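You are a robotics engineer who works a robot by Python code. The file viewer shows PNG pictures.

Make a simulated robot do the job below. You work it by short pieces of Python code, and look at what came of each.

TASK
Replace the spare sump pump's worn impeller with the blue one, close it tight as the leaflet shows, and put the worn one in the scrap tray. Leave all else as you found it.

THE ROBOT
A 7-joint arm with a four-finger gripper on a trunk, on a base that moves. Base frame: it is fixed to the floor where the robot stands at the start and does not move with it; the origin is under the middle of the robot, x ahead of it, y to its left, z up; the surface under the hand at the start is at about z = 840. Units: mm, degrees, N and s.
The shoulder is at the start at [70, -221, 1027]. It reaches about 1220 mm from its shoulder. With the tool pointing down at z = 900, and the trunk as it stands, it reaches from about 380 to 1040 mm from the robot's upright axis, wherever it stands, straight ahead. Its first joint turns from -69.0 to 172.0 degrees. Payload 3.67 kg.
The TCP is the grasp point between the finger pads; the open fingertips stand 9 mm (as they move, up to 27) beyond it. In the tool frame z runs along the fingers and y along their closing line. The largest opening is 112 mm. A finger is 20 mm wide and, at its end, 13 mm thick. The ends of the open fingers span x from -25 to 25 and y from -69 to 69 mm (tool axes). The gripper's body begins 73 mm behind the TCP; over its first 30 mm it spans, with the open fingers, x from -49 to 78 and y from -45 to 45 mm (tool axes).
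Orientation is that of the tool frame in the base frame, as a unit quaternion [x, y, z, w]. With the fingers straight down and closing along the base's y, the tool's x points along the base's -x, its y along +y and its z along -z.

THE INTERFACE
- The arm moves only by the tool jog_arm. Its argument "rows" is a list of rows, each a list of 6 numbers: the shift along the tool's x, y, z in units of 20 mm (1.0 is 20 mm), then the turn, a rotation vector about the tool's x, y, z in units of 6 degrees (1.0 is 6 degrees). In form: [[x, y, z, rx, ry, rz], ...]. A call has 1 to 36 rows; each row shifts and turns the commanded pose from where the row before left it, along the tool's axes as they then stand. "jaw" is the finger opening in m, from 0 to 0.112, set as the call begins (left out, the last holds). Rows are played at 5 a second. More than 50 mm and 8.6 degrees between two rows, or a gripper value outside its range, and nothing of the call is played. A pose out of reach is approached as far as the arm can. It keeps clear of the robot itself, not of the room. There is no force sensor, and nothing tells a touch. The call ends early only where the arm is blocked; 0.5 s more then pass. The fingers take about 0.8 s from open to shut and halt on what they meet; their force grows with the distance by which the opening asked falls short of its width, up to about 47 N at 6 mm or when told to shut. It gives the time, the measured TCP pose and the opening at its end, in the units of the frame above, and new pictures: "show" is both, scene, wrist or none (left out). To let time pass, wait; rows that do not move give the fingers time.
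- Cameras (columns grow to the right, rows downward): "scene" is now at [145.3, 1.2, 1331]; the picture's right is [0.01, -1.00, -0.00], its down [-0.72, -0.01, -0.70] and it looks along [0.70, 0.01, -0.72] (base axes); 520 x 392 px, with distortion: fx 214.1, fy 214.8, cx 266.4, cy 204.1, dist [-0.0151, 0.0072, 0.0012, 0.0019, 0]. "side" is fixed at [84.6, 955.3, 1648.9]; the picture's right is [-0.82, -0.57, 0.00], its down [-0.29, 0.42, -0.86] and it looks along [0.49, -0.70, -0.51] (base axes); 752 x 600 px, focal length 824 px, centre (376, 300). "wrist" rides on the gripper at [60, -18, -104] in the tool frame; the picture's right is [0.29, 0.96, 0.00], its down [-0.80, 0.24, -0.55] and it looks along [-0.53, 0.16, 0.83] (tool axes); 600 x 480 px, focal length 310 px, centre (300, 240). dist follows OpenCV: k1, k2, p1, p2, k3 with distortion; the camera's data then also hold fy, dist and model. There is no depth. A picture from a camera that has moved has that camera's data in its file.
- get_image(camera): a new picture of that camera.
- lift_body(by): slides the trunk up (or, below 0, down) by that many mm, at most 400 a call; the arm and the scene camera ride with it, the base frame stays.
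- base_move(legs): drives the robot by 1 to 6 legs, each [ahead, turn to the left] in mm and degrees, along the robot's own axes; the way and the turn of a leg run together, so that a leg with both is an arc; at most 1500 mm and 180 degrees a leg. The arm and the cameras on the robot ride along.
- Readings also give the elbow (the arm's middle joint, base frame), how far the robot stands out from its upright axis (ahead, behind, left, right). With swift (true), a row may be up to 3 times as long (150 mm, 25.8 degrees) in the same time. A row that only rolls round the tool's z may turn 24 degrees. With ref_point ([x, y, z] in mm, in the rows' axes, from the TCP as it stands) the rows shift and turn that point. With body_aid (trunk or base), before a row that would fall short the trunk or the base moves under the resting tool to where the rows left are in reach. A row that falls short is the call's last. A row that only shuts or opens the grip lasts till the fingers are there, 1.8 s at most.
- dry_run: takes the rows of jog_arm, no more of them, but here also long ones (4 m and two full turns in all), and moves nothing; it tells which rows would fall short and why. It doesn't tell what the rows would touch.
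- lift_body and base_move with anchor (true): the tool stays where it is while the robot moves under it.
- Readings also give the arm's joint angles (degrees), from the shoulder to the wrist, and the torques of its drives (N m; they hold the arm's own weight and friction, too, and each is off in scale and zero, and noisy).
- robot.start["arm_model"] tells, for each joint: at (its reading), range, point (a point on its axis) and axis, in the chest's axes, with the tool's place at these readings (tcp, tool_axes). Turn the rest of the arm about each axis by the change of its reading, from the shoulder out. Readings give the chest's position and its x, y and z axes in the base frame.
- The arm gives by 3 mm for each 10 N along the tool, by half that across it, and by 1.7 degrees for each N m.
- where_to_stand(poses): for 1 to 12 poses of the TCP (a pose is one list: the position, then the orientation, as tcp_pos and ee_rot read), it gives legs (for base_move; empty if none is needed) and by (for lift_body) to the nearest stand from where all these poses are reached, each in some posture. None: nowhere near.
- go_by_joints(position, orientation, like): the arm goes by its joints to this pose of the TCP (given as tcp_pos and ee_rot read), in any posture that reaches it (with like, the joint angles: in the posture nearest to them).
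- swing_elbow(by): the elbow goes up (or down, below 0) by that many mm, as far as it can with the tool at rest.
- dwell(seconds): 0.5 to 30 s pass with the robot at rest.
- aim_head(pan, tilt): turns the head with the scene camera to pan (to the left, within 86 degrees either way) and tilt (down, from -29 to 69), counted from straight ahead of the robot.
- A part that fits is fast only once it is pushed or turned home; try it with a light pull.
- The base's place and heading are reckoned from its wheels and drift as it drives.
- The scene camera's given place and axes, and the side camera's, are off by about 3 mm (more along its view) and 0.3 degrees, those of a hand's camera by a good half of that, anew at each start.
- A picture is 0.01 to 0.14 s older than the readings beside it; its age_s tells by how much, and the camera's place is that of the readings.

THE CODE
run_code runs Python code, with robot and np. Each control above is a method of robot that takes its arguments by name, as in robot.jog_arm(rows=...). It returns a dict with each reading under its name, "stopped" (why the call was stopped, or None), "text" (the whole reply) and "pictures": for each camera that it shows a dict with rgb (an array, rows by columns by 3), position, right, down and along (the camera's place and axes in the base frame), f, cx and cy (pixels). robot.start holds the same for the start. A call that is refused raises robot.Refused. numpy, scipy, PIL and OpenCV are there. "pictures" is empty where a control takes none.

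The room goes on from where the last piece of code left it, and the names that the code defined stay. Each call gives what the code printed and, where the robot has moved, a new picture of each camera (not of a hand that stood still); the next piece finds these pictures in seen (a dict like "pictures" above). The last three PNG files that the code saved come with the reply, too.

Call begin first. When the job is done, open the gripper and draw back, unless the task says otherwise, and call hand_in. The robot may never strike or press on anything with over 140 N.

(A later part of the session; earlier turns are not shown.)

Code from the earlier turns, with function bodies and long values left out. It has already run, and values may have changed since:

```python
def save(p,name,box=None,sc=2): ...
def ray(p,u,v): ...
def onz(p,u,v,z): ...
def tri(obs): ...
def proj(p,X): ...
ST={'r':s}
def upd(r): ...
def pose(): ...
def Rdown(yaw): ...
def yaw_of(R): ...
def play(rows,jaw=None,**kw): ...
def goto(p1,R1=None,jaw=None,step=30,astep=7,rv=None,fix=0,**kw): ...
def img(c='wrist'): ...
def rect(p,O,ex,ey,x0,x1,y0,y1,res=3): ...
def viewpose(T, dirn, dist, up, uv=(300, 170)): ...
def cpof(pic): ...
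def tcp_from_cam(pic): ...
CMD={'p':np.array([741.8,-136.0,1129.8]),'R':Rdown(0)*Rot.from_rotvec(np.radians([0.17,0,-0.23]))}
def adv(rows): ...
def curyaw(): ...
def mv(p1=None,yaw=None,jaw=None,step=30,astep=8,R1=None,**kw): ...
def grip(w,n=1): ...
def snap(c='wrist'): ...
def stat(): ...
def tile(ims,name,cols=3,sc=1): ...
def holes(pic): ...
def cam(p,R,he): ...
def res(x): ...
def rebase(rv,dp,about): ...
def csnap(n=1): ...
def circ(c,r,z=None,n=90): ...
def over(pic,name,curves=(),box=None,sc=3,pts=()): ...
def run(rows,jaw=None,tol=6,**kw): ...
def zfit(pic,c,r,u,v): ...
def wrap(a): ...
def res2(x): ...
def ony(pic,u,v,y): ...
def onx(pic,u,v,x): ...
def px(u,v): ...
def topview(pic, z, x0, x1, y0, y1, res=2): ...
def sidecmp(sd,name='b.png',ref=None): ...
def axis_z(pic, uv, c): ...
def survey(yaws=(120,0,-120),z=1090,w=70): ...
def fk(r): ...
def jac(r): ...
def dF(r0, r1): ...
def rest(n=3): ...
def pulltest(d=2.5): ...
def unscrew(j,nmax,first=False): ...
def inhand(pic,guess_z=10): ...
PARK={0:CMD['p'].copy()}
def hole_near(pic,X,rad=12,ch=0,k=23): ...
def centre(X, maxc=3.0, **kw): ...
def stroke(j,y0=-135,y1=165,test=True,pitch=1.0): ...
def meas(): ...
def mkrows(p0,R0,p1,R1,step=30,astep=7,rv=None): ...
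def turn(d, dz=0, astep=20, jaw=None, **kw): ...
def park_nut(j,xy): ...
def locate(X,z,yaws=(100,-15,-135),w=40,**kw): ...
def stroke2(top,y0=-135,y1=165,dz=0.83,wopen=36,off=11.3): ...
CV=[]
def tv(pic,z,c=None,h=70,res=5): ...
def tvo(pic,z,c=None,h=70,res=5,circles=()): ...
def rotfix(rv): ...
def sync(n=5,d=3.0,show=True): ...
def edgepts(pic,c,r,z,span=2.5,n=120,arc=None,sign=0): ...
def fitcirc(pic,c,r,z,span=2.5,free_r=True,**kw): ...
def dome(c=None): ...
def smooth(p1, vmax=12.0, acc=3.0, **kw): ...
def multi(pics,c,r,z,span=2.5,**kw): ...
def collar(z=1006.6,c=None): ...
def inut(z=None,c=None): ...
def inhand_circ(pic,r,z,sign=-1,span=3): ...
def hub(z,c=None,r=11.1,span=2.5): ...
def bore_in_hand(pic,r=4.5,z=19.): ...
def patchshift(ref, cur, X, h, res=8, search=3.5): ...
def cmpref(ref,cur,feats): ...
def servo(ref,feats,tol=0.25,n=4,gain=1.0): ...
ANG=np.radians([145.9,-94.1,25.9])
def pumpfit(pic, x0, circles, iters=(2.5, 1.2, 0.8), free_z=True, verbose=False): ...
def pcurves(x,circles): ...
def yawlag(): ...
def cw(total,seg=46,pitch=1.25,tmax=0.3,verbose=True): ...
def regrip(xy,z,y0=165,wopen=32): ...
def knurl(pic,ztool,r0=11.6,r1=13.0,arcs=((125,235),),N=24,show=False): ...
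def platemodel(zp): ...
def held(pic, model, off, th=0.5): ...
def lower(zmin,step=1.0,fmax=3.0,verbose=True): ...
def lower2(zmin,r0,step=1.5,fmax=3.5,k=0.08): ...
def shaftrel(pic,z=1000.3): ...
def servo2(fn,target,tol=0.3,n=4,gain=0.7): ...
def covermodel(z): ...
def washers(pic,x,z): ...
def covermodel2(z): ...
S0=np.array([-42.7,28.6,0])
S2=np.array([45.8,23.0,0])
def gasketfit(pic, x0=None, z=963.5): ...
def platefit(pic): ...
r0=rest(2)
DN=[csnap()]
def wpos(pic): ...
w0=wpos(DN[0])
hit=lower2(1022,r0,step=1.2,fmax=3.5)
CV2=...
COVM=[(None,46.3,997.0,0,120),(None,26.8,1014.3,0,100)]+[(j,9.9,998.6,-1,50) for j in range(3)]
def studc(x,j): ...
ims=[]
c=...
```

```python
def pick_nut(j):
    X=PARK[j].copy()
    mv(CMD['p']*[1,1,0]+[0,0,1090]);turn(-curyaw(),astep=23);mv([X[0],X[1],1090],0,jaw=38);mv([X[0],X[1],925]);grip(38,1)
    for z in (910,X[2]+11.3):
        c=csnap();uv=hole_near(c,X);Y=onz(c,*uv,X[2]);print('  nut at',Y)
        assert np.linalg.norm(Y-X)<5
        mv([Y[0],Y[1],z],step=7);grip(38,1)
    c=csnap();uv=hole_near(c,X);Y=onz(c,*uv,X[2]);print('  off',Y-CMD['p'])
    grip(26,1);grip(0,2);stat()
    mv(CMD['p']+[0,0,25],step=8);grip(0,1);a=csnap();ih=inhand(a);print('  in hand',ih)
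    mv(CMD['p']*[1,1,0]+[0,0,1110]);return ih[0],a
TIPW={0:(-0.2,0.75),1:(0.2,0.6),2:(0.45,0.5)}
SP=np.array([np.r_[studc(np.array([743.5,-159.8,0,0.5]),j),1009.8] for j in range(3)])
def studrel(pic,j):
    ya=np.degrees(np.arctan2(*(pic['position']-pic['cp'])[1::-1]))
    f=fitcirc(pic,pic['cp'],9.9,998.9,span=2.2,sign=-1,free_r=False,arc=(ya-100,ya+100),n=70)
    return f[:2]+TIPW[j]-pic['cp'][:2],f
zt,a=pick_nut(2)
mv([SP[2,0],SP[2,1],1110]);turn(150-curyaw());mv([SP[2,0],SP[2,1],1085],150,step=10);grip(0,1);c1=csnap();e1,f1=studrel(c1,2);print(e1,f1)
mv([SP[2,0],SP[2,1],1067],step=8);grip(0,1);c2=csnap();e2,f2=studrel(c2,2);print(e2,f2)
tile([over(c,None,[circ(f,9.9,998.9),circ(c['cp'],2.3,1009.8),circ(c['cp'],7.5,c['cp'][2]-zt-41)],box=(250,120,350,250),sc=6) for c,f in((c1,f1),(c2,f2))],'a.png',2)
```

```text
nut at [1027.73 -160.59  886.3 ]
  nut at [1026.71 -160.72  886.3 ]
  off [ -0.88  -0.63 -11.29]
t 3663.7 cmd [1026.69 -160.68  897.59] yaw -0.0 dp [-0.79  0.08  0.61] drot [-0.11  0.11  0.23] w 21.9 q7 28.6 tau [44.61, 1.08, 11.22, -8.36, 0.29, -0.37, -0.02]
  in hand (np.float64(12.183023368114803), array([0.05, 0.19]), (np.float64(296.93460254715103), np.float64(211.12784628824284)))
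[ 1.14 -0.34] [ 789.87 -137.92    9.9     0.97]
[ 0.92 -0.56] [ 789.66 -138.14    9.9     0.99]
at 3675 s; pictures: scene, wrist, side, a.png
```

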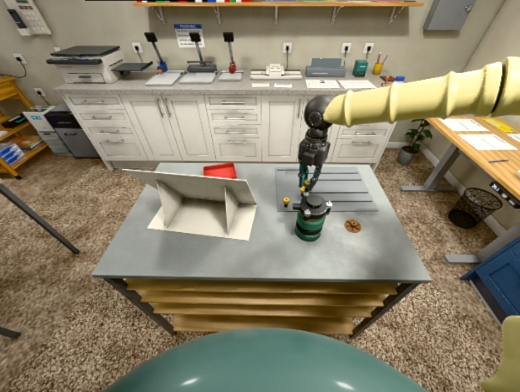

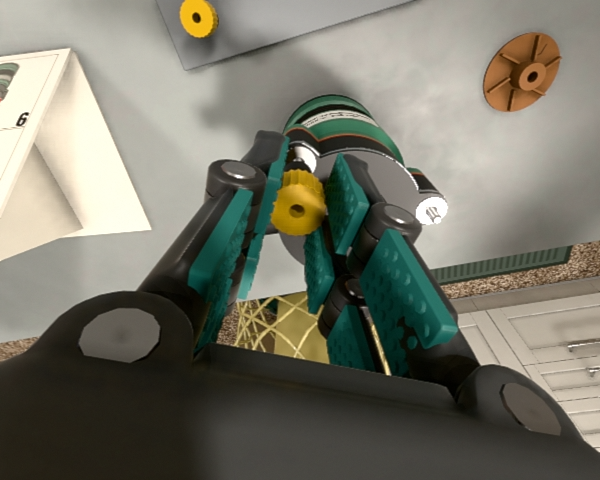

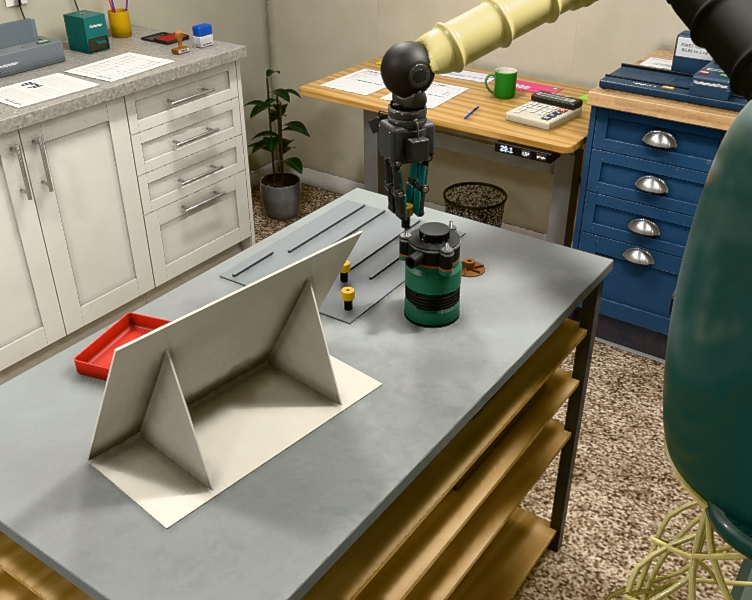

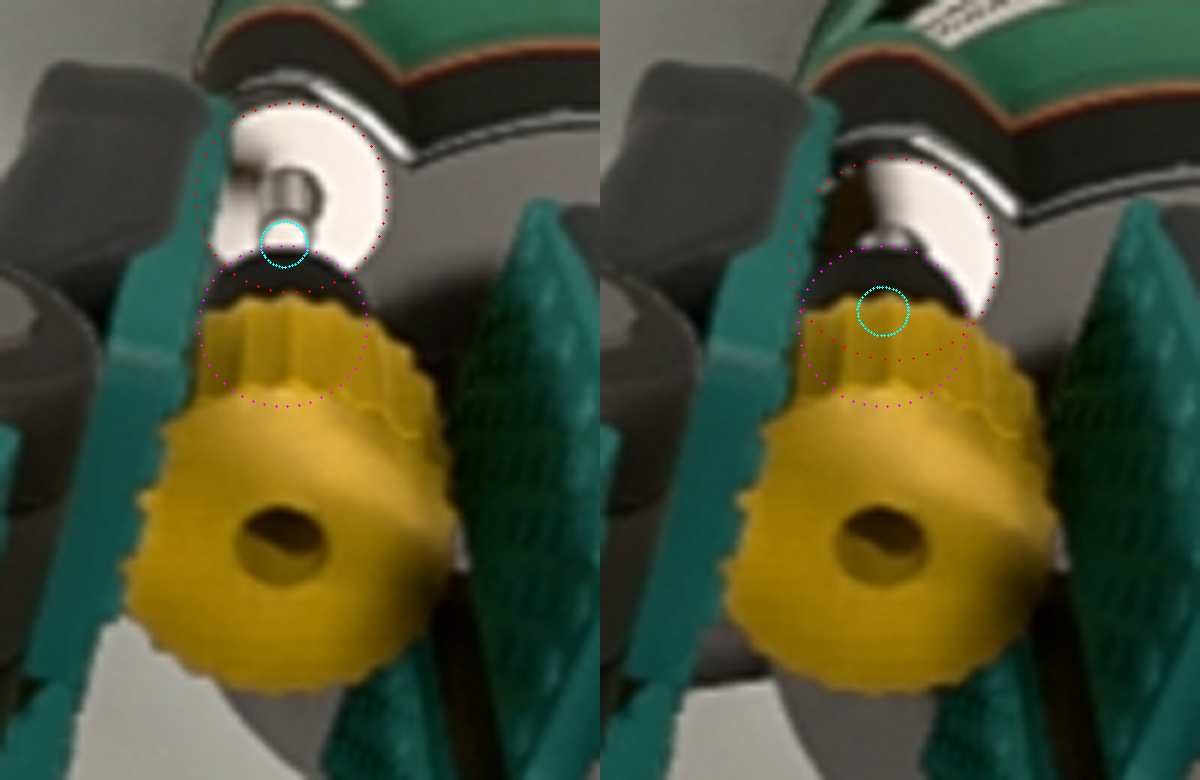

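```python
mv(CMD['p']+[0.6,-0.35,-1.5]);run([[0]*6])
servo2(lambda p:studrel(p,2)[0],(0.15,-0.1),tol=0.4,n=4,gain=0.6)
r0=rest(2);hit=lower2(1048,r0,step=1.3,fmax=3.0);print(hit,'expected',1038.9+4+zt)
```

```text
off [0.27 0.09]
  z 1064.2 meas [788.7, -139.6, 1065.0] F [-1.78 -0.67 -0.9 ]
  z 1062.9 meas [789.1, -137.8, 1062.4] F [ 0.65  0.04 -0.12]
  z 1061.6 meas [789.6, -138.1, 1062.3] F [-0.76 -0.91 -0.78]
  z 1060.3 meas [790.6, -138.6, 1059.3] F [-0.98 -0.78  0.02]
  z 1059.0 meas [789.2, -137.5, 1059.1] F [ 0.42 -0.76 -0.58]
  z 1057.7 meas [789.7, -138.0, 1057.5] F [-0.33 -1.52  0.24]
  z 1056.4 meas [788.7, -138.1, 1055.6] F [-0.35 -1.37 -0.45]
  z 1055.1 meas [789.2, -138.7, 1056.1] F [-0.32 -2.46 -0.3 ]
  z 1053.8 meas [788.6, -138.3, 1055.2] F [-3.33 -3.36 -2.86]
  z 1052.5 meas [788.7, -138.2, 1055.2] F [ 0.16 -0.23 -5.58]
True expected 1055.083023368115
at 3685 s; pictures: scene, wrist, side
```

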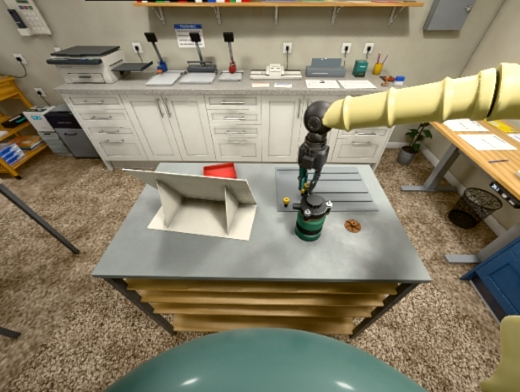

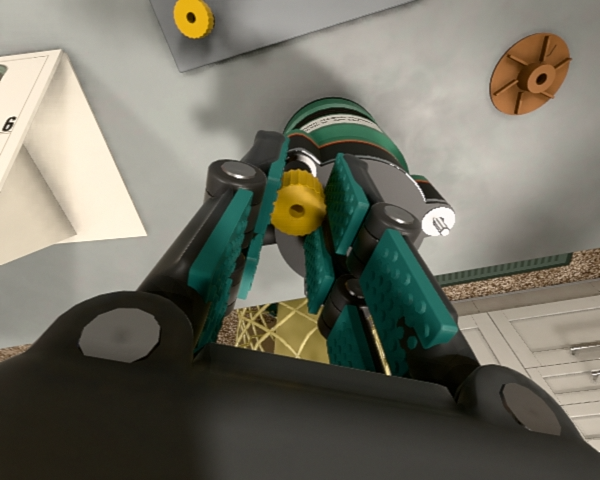

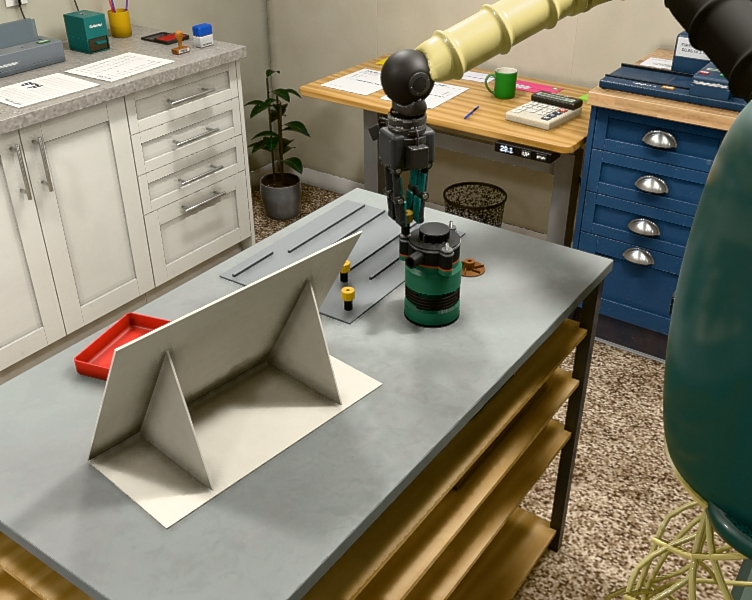

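```python
TN={};NXY={};NZ={}
def start_and_run(j):
    zc0=ST['r']['tcp_pos'][2]
    mv(CMD['p']+[0,0,0.5]);d,t=cw(curyaw()+135,seg=60,pitch=1.0,verbose=False);TN[j]=d
    mv(CMD['p']+[0,0,2.0]);F,dz=pulltest(2.5);print('  started',d,t,'pull',F[:3],round(dz,1));mv(CMD['p']-[0,0,2.5])
    if dz>1.0 or t: print('not caught');return False
    NXY[j]=CMD['p'][:2].copy()
    for i in range(3):
        z=1039.2+11.3+(1440-TN[j])/360
        regrip(NXY[j],z,wopen=36);d,t=cw(300,seg=100,pitch=1.0,verbose=False);TN[j]+=d
        r=ST['r'];print('  turned',TN[j],t,'w',r['gripper_width'],'dp',np.array(r['tcp_pos'])-CMD['p'],'tau',r['joint torques'])
        if t: break
    grip(36,2);mv(CMD['p']+[0,0,30],step=10);return True
print(start_and_run(2));sidecmp(snap('side'))
```

```text
started 285.0 False pull [ 0.57 -1.27  6.75] 0.1
  turned 585.0 False w 21.5 dp [-0.69 -0.52  0.51] tau [31.33, 5.7, 4.31, -11.65, 0.3, 0.71, 0.09]
  turned 885.0 False w 22.0 dp [-0.89 -0.22  0.41] tau [30.75, 2.97, 4.95, -10.06, 0.59, 0.24, 0.1]
  turned 1185.0 False w 22.3 dp [-2.39 -0.82 -0.09] tau [29.91, 4.42, 3.92, -9.52, 0.34, 0.3, -0.04]
True
at 3733 s; pictures: scene, wrist, side, b.png
```

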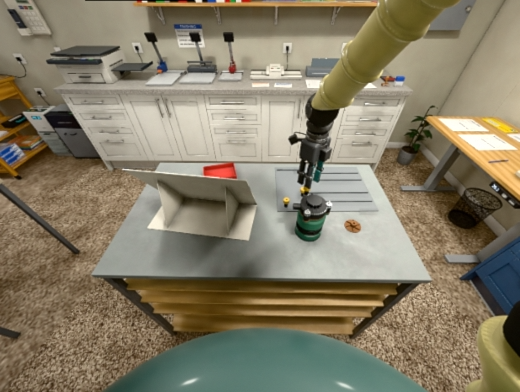

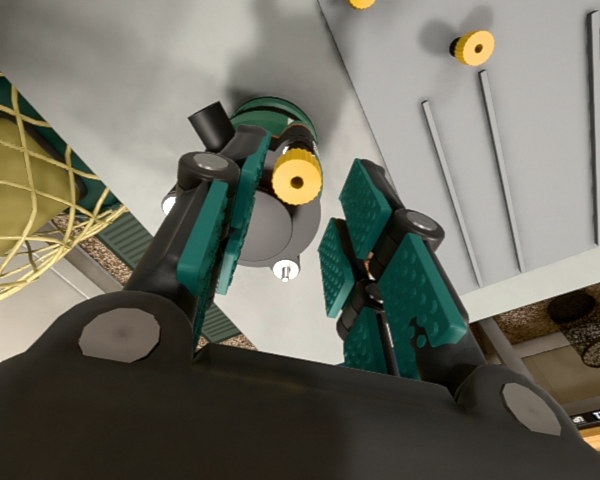

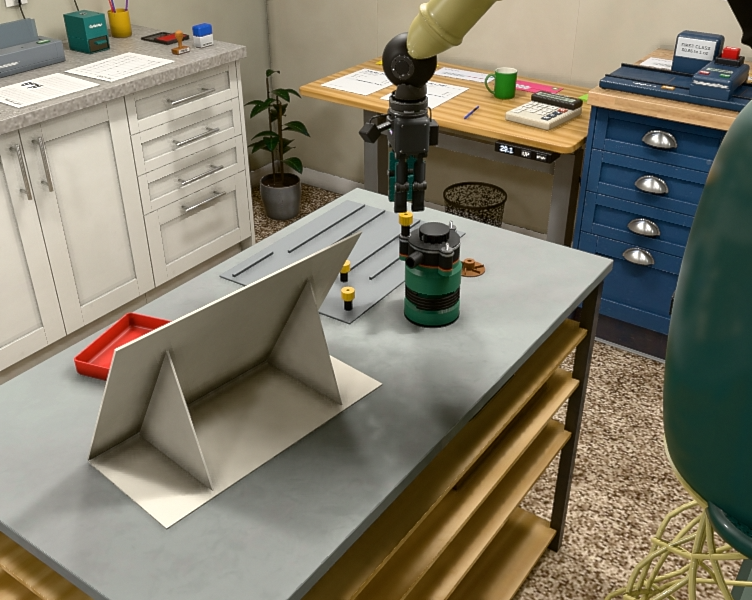

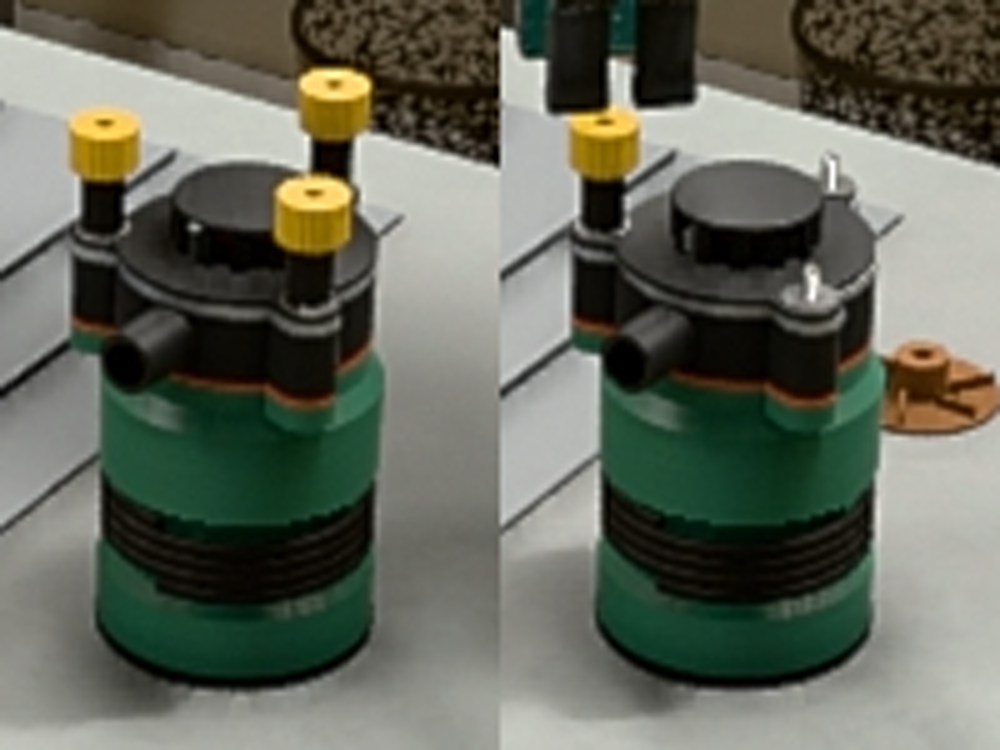

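```python
def place_nut(j):
    zt,a=pick_nut(j)
    mv([SP[j,0],SP[j,1],1110]);turn(150-curyaw());mv([SP[j,0],SP[j,1],1085],150,step=10);grip(0,1);c1=csnap();e1,f1=studrel(c1,j);print(e1,f1)
    mv([SP[j,0],SP[j,1],1055+zt],step=8);grip(0,1);c2=csnap();e2,f2=studrel(c2,j);print(e2,f2)
    tile([over(c,None,[circ(f,9.9,998.9),circ(c['cp'],2.3,1009.8),circ(c['cp'],7.5,c['cp'][2]-zt-41)],box=(250,120,350,250),sc=6) for c,f in((c1,f1),(c2,f2))],'a.png',2)
    if np.linalg.norm(e2)>2.5 or f2[3]<0.7: print('check');return False
    mv(CMD['p']+[e2[0]*.6,e2[1]*.6,-1.5]);run([[0]*6])
    servo2(lambda p:studrel(p,j)[0],(0.15,-0.1),tol=0.4,n=4,gain=0.6)
    r0=rest(2);hit=lower2(1036+zt,r0,step=1.3,fmax=3.0);z=ST['r']['tcp_pos'][2];print(hit,z,'expected',1042.9+zt)
    return hit and abs(z-1042.9-zt)<1.8
ok=place_nut(1);print(ok)
```

```text
nut at [ 943.94 -161.27  886.3 ]
  nut at [ 944.63 -160.99  886.3 ]
  off [  0.48   0.61 -11.29]
t 3743.0 cmd [ 944.59 -160.98  897.59] yaw -0.0 dp [-1.29  0.38  0.31] drot [0.11 0.11 0.23] w 22.9 q7 38.1 tau [41.01, -1.16, 12.48, -7.03, 0.2, -0.33, -0.1]
  in hand (np.float64(9.915219408756911), array([0.26, 0.87]), (np.float64(298.59292969343187), np.float64(213.71036924495192)))
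[-0.04  1.24] [ 740.05 -210.04    9.9     0.99]
[0.38 0.76] [ 740.47 -210.52    9.9     0.9 ]
  off [0.43 0.29]
  off [-0.38  0.16]
  off [-0.57  0.04]
  off [ 0.04 -0.38]
  z 1062.1 meas [740.1, -210.0, 1061.9] F [-2.29 -0.89 -1.2 ]
  z 1060.8 meas [740.1, -210.1, 1061.9] F [-0.05 -1.34 -0.44]
  z 1059.5 meas [740.1, -210.1, 1061.8] F [-0.37 -0.36 -5.08]
True 1061.8 expected 1052.815219408757
False
at 3759 s; pictures: scene, wrist, side, a.png
```

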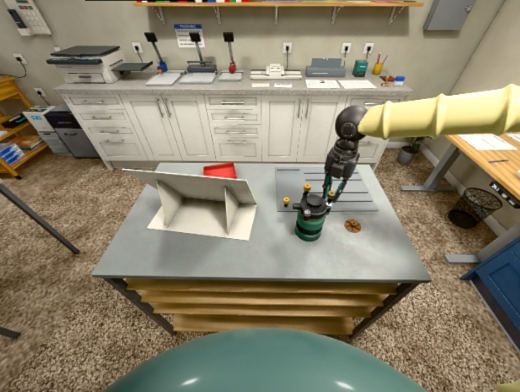

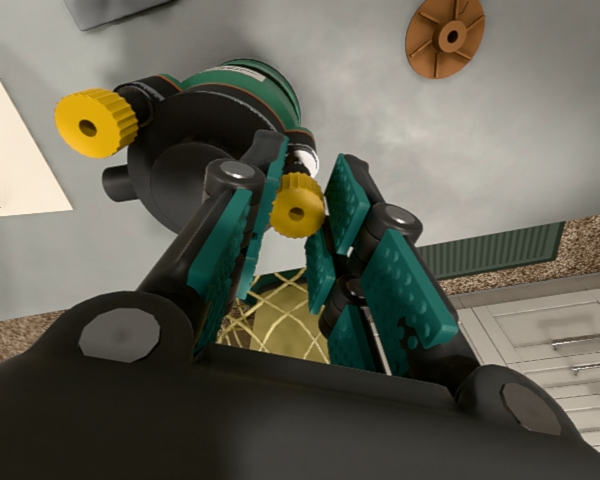

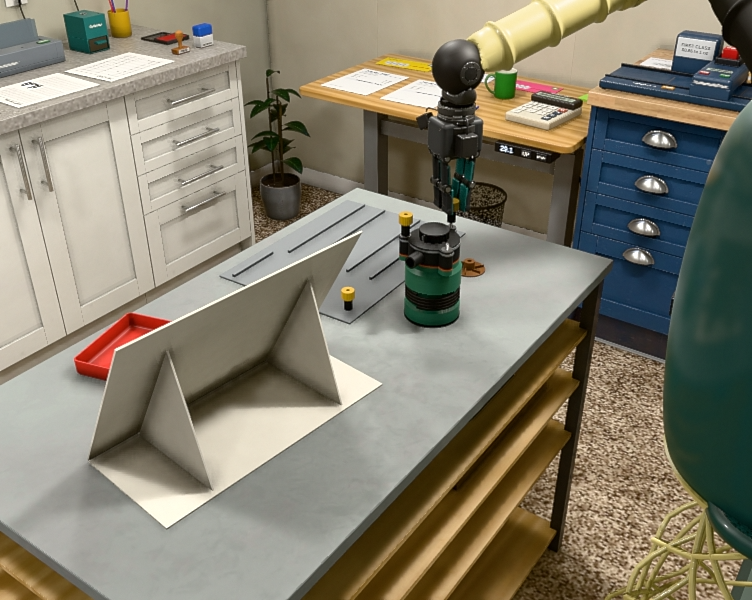

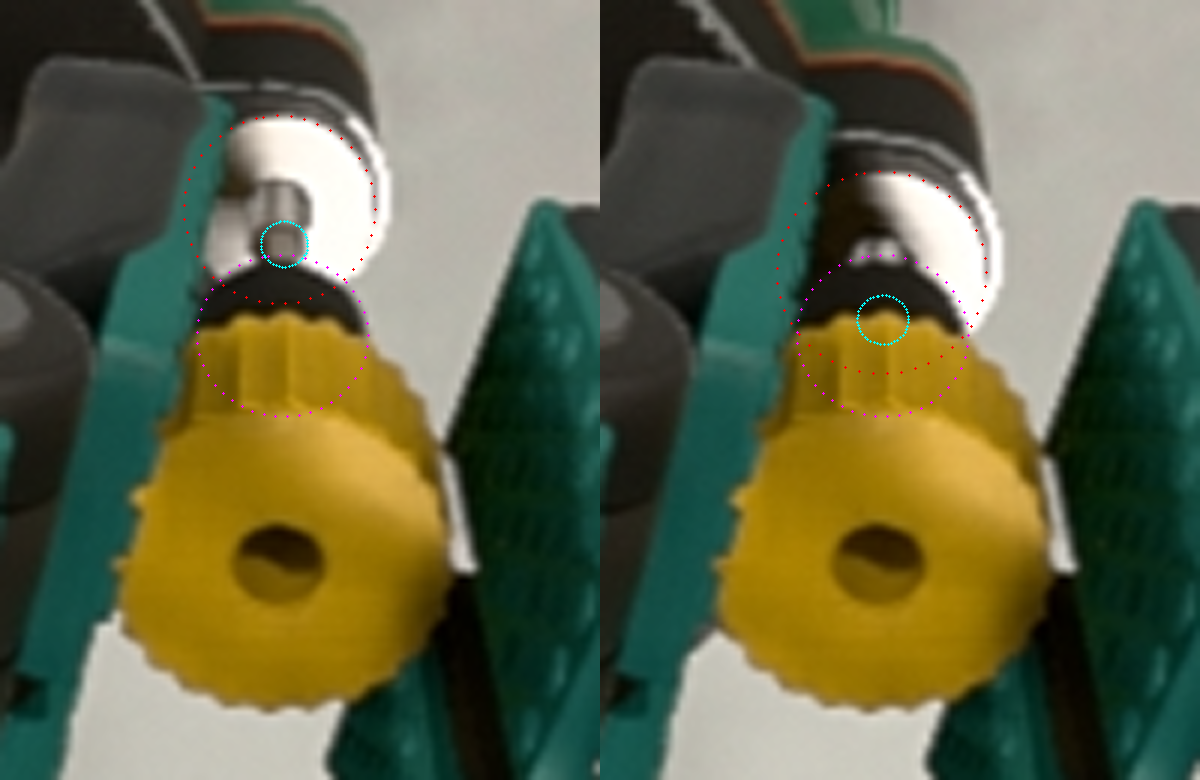

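```python
mv(CMD['p']*[1,1,0]+[0,0,1065.5]);mv(CMD['p']+[0.8,-1.5,0]);run([[0]*6])
c=csnap();print(studrel(c,1));print(inhand(c))
servo2(lambda p:studrel(p,1)[0],(-0.65,1.55),tol=0.4,n=3,gain=0.6)
r0=rest(2);hit=lower2(1047,r0,step=1.3,fmax=3.0);z=ST['r']['tcp_pos'][2];print(hit,z)
```

```text
(array([-0.87,  1.68]), array([ 740.02, -210.29,    9.9 ,    0.87]))
(np.float64(10.575694323815412), array([0.03, 0.11]), (np.float64(296.6922713047271), np.float64(212.94151018396806)))
  off [-0.14  0.18]
  z 1064.2 meas [740.5, -212.0, 1063.7] F [-0.11 -0.66 -0.33]
  z 1062.9 meas [741.4, -212.4, 1064.0] F [-0.13 -0.42 -0.22]
  z 1061.6 meas [739.6, -213.1, 1058.9] F [-0.33 -0.93  0.34]
  z 1060.3 meas [740.9, -212.2, 1060.2] F [-0.61 -0.34  0.27]
  z 1059.0 meas [740.8, -213.3, 1058.9] F [-0.78 -1.43 -0.24]
  z 1057.7 meas [740.8, -212.3, 1057.3] F [ 0.33 -0.79 -0.34]
  z 1056.4 meas [740.8, -212.5, 1055.6] F [-0.13 -0.9  -0.2 ]
  z 1055.1 meas [739.7, -212.1, 1054.9] F [-0.71 -4.7   1.01]
  z 1053.8 meas [739.7, -212.1, 1054.9] F [ 0.61 -3.02 -1.92]
  z 1052.5 meas [739.7, -212.1, 1054.9] F [-0.23 -1.45 -4.42]
True 1054.9
at 3770 s; pictures: scene, wrist, side
```

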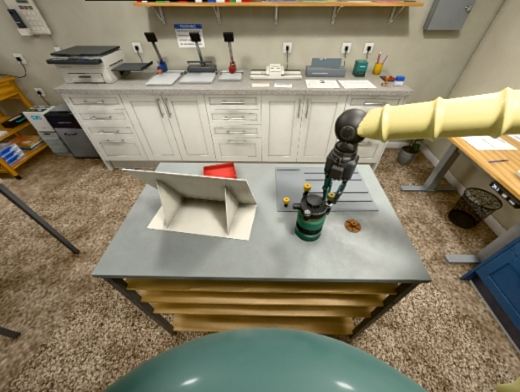

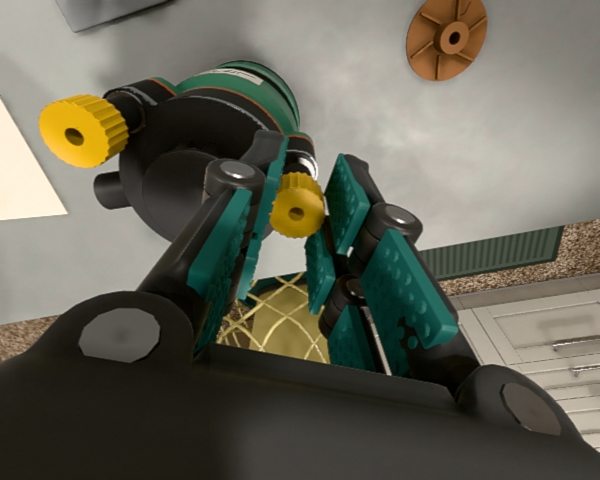

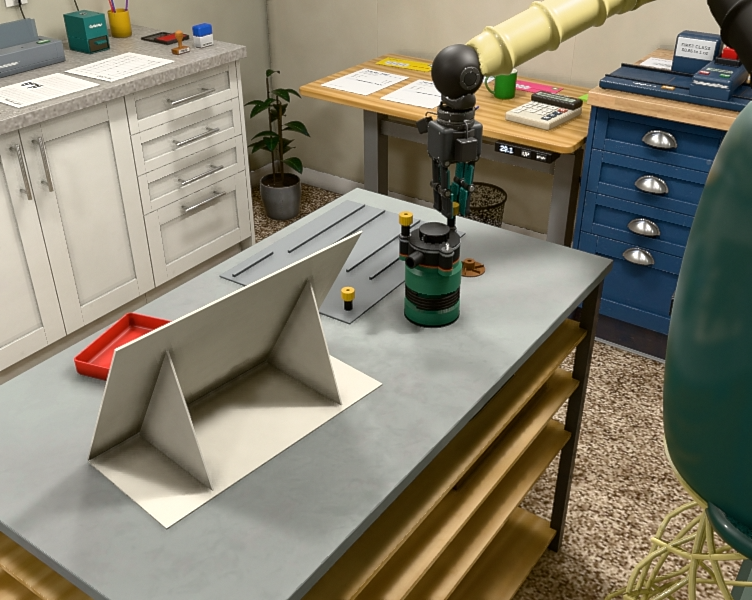

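```python
mv(CMD['p']*[1,1,0]+[0,0,1054.2]);grip(25,2);grip(36,2)
top=np.r_[CMD['p'][:2],1043.3];e=centre(top);print(e)
mv(CMD['p']+e*0.7);run([[0]*6]);print(centre(np.r_[CMD['p'][:2],1043.3]))
r0=rest(2);grip(0,2);print(dF(r0,rest(2)));stat()
mv(CMD['p']-[0,0,2.2]);print(dF(r0,rest(2)))
print(start_and_run(1));sidecmp(snap('side'))
```

```text
[-0.25  0.02  0.  ]
[-0.22 -0.02  0.  ]
[-0.74 -0.68  0.42 -0.07  0.07 -0.02]
t 3774.3 cmd [ 740.99 -210.78 1054.19] yaw 150.0 dp [-1.99 -1.92  0.51] drot [ 0.08 -0.14 -0.02] w 22.9 q7 -91.5 tau [29.5, -11.38, 16.38, -4.12, 0.18, -0.5, -0.02]
[-3.01 -1.49 -2.23 -0.19  0.1  -0.  ]
  started 285.0 False pull [-4.04 -1.71  5.55] 0.0
  turned 585.0 False w 22.8 dp [-0.19  0.08  0.41] tau [29.71, -0.6, 3.53, -10.97, -0.11, -0.2, -0.09]
  turned 885.0 False w 23.0 dp [-0.29 -0.42 -0.09] tau [30.71, 0.23, 3.15, -11.52, -0.36, -0.25, -0.02]
  turned 1185.0 False w 22.6 dp [-0.39 -0.22 -0.29] tau [29.09, -0.87, 4.57, -9.52, 0.19, -0.04, -0.13]
True
at 3823 s; pictures: scene, wrist, side, b.png
```

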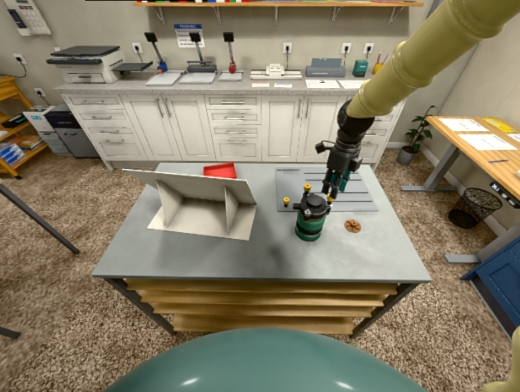

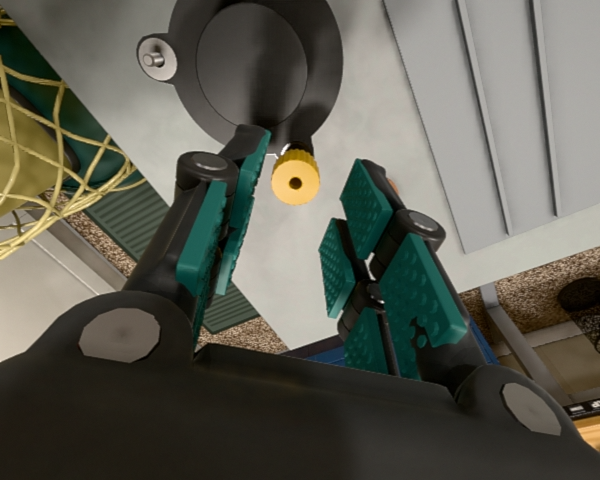

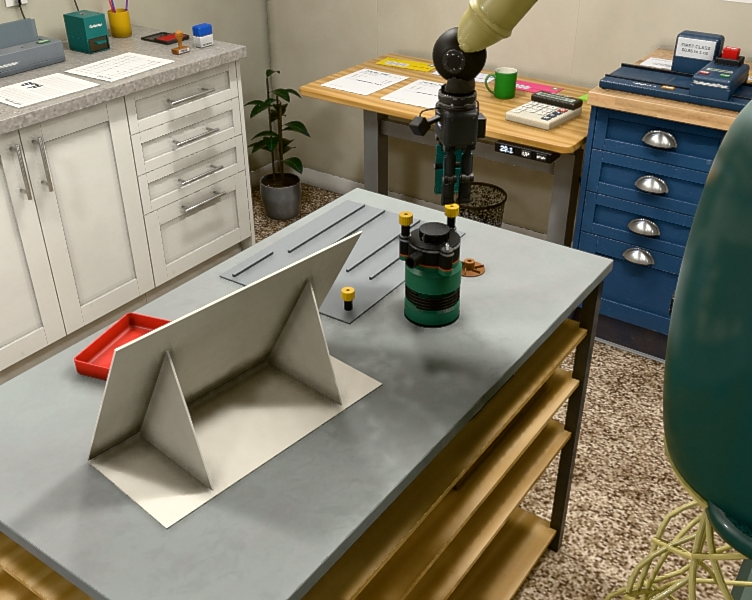

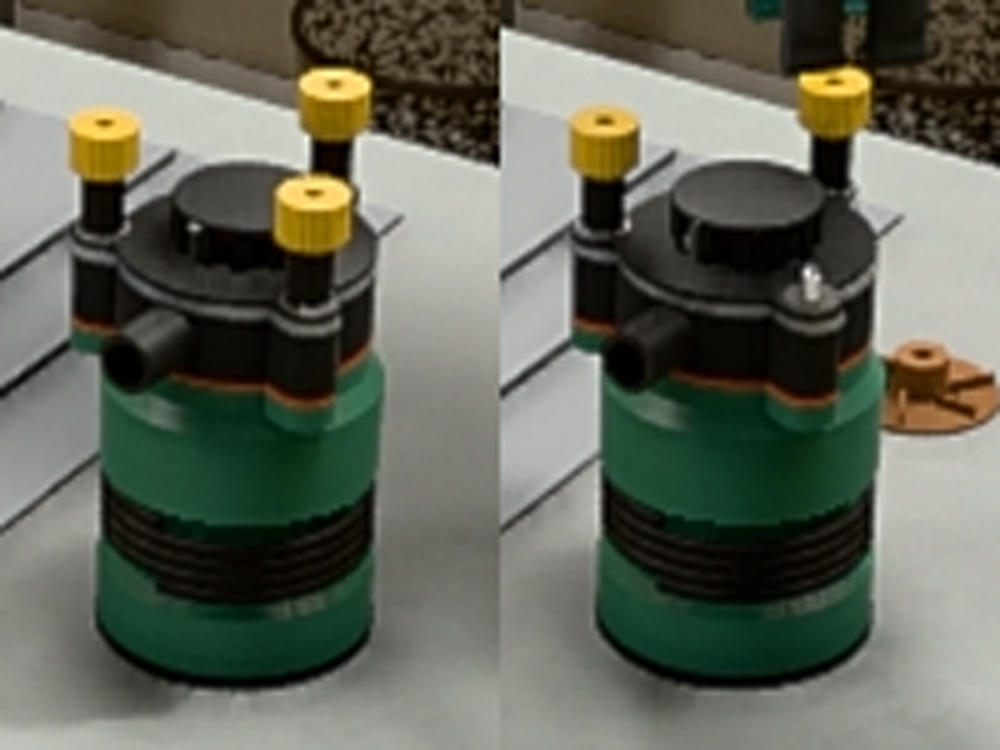

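```python
def pick_nut(j,yaw=0):
    X=PARK[j].copy()
    mv(CMD['p']*[1,1,0]+[0,0,1090]);turn(yaw-curyaw(),astep=23);mv([X[0],X[1],1090],yaw,jaw=38);mv([X[0],X[1],925]);grip(38,1)
    for z in (910,X[2]+11.3):
        c=csnap();uv=hole_near(c,X);Y=onz(c,*uv,X[2]);print('  nut at',Y)
        assert np.linalg.norm(Y-X)<5
        mv([Y[0],Y[1],z],step=7);grip(38,1)
    c=csnap();uv=hole_near(c,X);Y=onz(c,*uv,X[2]);print('  off',Y-CMD['p'])
    grip(26,1);grip(0,2);stat()
    mv(CMD['p']+[0,0,25],step=8);grip(0,1);a=csnap();ih=inhand(a);print('  in hand',ih)
    mv(CMD['p']*[1,1,0]+[0,0,1110]);return ih[0],a
j=0;zt,a=pick_nut(0,-30)
mv([SP[j,0],SP[j,1],1110]);turn(150-curyaw());mv([SP[j,0],SP[j,1],1088],150,step=10);grip(0,1);c1=csnap();e1,f1=studrel(c1,j);print(e1,f1,inhand(c1))
mv([SP[j,0],SP[j,1],1066.5],step=8);grip(0,1);c2=csnap();e2,f2=studrel(c2,j);print(e2,f2)
tile([over(c,None,[circ(f,9.9,998.9),circ(c['cp'],2.3,1009.8),circ(c['cp'],7.5,c['cp'][2]-11.5-41)],box=(260,125,335,235),sc=8) for c,f in((c1,f1),(c2,f2))],'a.png',2)
```

```text
nut at [876.08 -80.52 886.3 ]
  nut at [876.58 -81.14 886.3 ]
  off [  0.32   0.03 -11.29]
t 3832.6 cmd [876.59 -81.18 897.59] yaw -30.0 dp [-2.19  2.08 -0.09] drot [ 0.19 -0.17  0.68] w 22.0 q7 76.1 tau [38.99, 2.98, 10.3, -7.54, 0.21, -0.39, -0.02]
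  in hand (np.float64(11.380303967384563), array([0.01, 0.03]), (np.float64(296.52260323061506), np.float64(212.023849889295)))
[-0.23  1.36] [ 700.96 -130.97    9.9     0.96] (np.float64(12.74409142408264), array([0.08, 0.27]), (np.float64(297.13463968711073), np.float64(210.50485715058727)))
[0.35 1.36] [ 701.54 -130.97    9.9     0.99]
at 3843 s; pictures: scene, wrist, side, a.png
```

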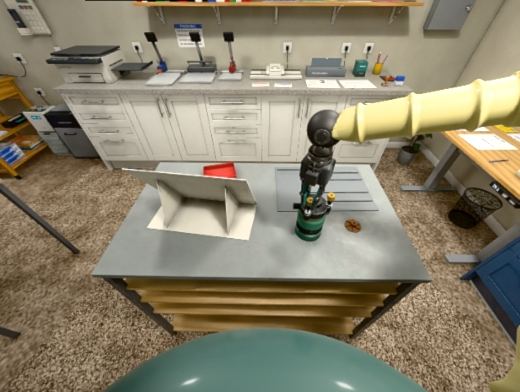

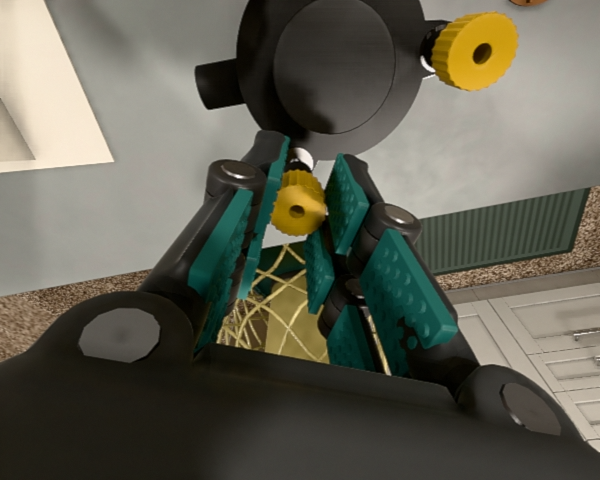

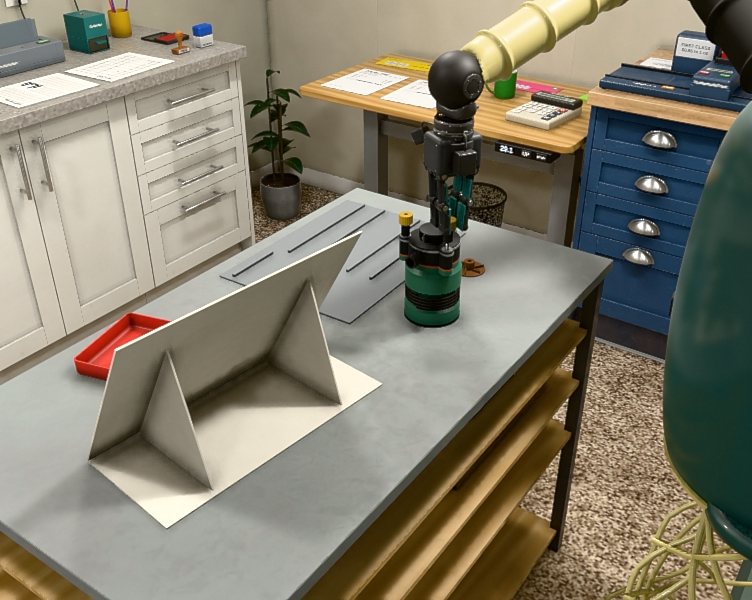

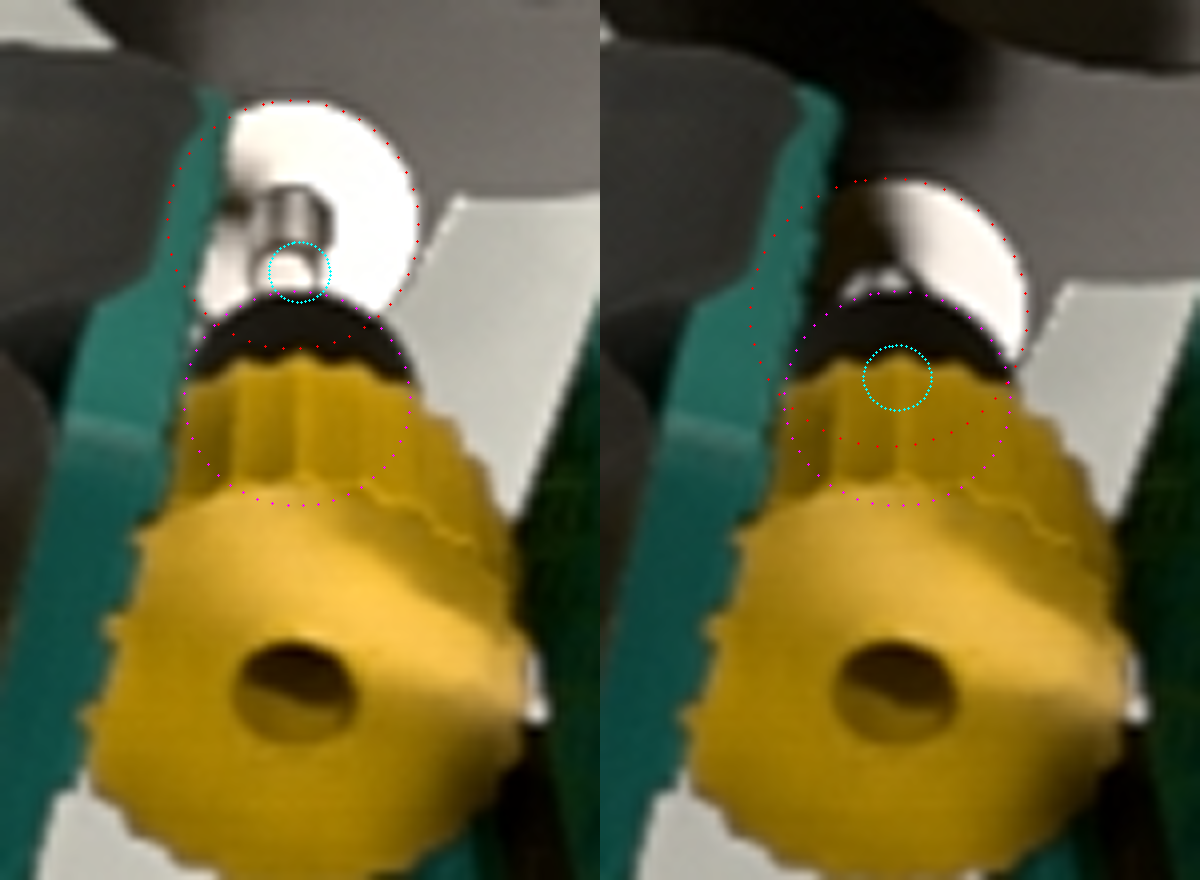

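```python
mv(CMD['p']+[0.3,0.7,-1.5]);run([[0]*6])
servo2(lambda p:studrel(p,0)[0],(-0.1,0.4),tol=0.4,n=4,gain=0.6)
r0=rest(2);hit=lower2(1047,r0,step=1.3,fmax=3.0);z=ST['r']['tcp_pos'][2];print(hit,z)
if hit and abs(z-1055)<1.8: print(start_and_run(0))
sidecmp(snap('side'))
```

```text
off [-0.06  0.35]
  z 1063.7 meas [700.3, -133.0, 1063.2] F [ 0.32 -0.36 -0.15]
  z 1062.4 meas [701.4, -133.7, 1061.4] F [-0.67  0.24 -0.42]
  z 1061.1 meas [701.0, -132.5, 1061.5] F [-0.31  0.33 -0.18]
  z 1059.8 meas [701.0, -132.4, 1060.4] F [-0.59 -0.02 -0.41]
  z 1058.5 meas [700.9, -133.4, 1058.8] F [-0.92  0.49  0.8 ]
  z 1057.2 meas [699.8, -132.1, 1057.7] F [-1.26  0.07  0.39]
  z 1055.9 meas [700.9, -133.3, 1057.3] F [-0.56 -0.27 -0.83]
  z 1054.6 meas [700.7, -132.9, 1054.5] F [-0.92 -2.11  0.01]
  z 1053.3 meas [700.6, -132.9, 1054.5] F [-0.37 -1.81 -3.02]
True 1054.5
  started 285.0 False pull [ 2.21 -4.19  4.69] 0.0
  turned 585.0 False w 22.1 dp [-0.69 -1.62 -0.29] tau [27.81, 6.73, 2.58, -9.14, 0.18, -0.23, -0.02]
  turned 885.0 False w 21.6 dp [-0.39 -1.42  0.91] tau [26.34, 4.01, 3.63, -7.97, 0.33, -0.13, -0.25]
  turned 1185.0 False w 21.6 dp [-1.39 -1.42  1.01] tau [26.42, 5.36, 2.55, -8.24, 0.38, -0.01, 0.04]
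True
at 3900 s; pictures: scene, wrist, side, b.png
```

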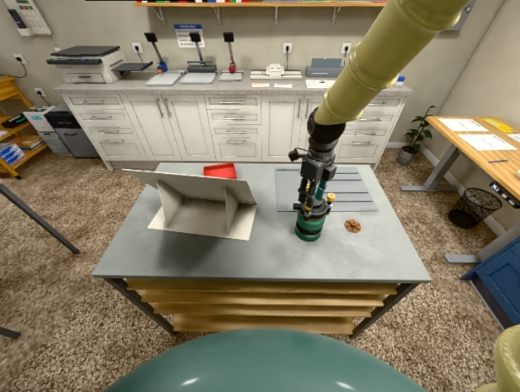

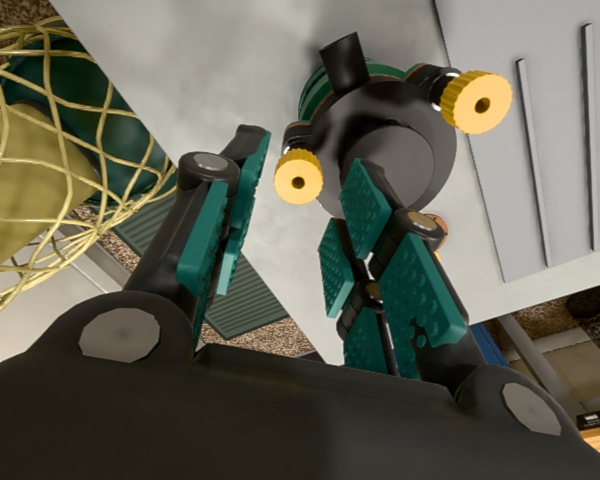

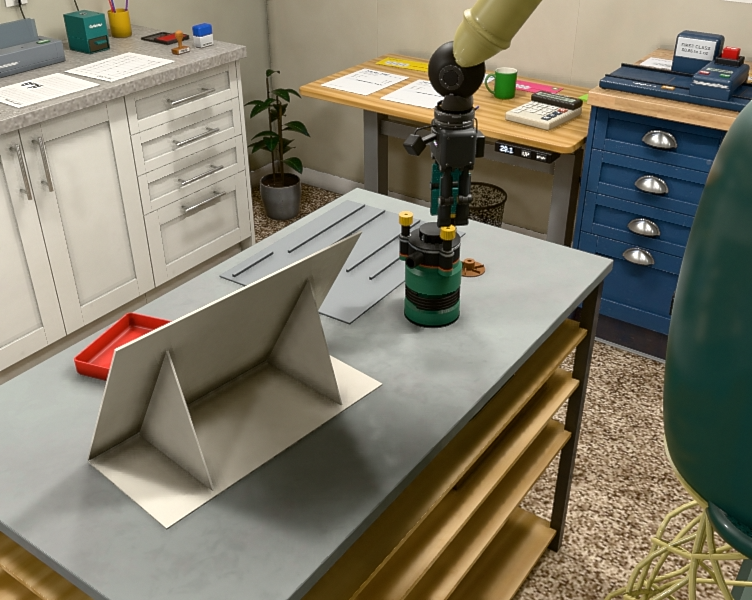

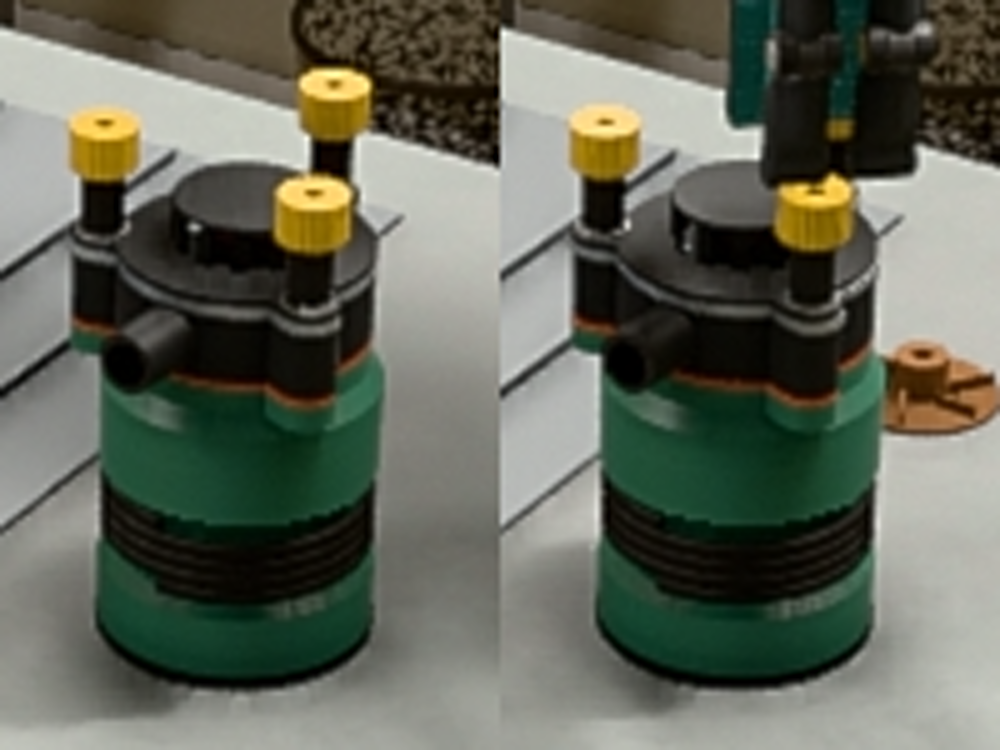

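```python
HIST={0:[],1:[],2:[]}
def tighten(j,tgt,fast=0,maxd=300,seg=10,y0=165):
    grip(36,1);mv([CMD['p'][0],CMD['p'][1],1082],step=12);mv([NXY[j][0],NXY[j][1],1082]);turn(y0-curyaw(),astep=23)
    z=1039.2+11.3+max(0,(1440-TN[j])/360);mv([NXY[j][0],NXY[j][1],z],step=10);grip(36,1)
    print(j,'centre',centre(np.r_[NXY[j],z-11.3]));grip(0,2);done=0;ts=[]
    if fast: turn(-fast,dz=-fast/360,astep=12);done=fast;TN[j]+=fast
    for i in range(int((maxd-done)//seg)):
        turn(-seg,dz=-0.1 if (i*seg)%36<seg and i else 0,astep=12);TN[j]+=seg;t7=ST['r']['joint torques'][6];ts.append(t7);HIST[j].append((TN[j],t7))
        if len(ts)>1 and (np.mean(ts[-2:])>tgt or t7>tgt+0.2): break
    print('  turned',TN[j],'t7',np.array(ts),'w',ST['r']['gripper_width'],'lag %.2f'%yawlag())
    grip(36,2)
for j in (0,2,1): tighten(j,0.17,fast=130)
mv([CMD['p'][0],CMD['p'][1],1082],step=12);sidecmp(snap('side'))
```

```text
0 centre [ 1.12 -0.49  0.  ]
  turned 1415.0 t7 [-0.03 -0.05  0.08  0.05  0.06  0.08  0.06  0.15  0.07  0.33] w 21.7 lag 0.89
2 centre [ 0.63 -0.44  0.  ]
  turned 1455.0 t7 [ 0.    0.02 -0.03 -0.01  0.01  0.05 -0.03  0.18  0.06  0.15  0.13  0.17  0.17  0.23] w 22.1 lag 0.87
1 centre [-0.62 -0.09  0.  ]
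  turned 1465.0 t7 [0.05 0.03 0.06 0.06 0.02 0.12 0.01 0.06 0.1  0.1  0.09 0.05 0.09 0.11 0.24] w 23.2 lag 0.60
at 3955 s; pictures: scene, wrist, side, b.png
```

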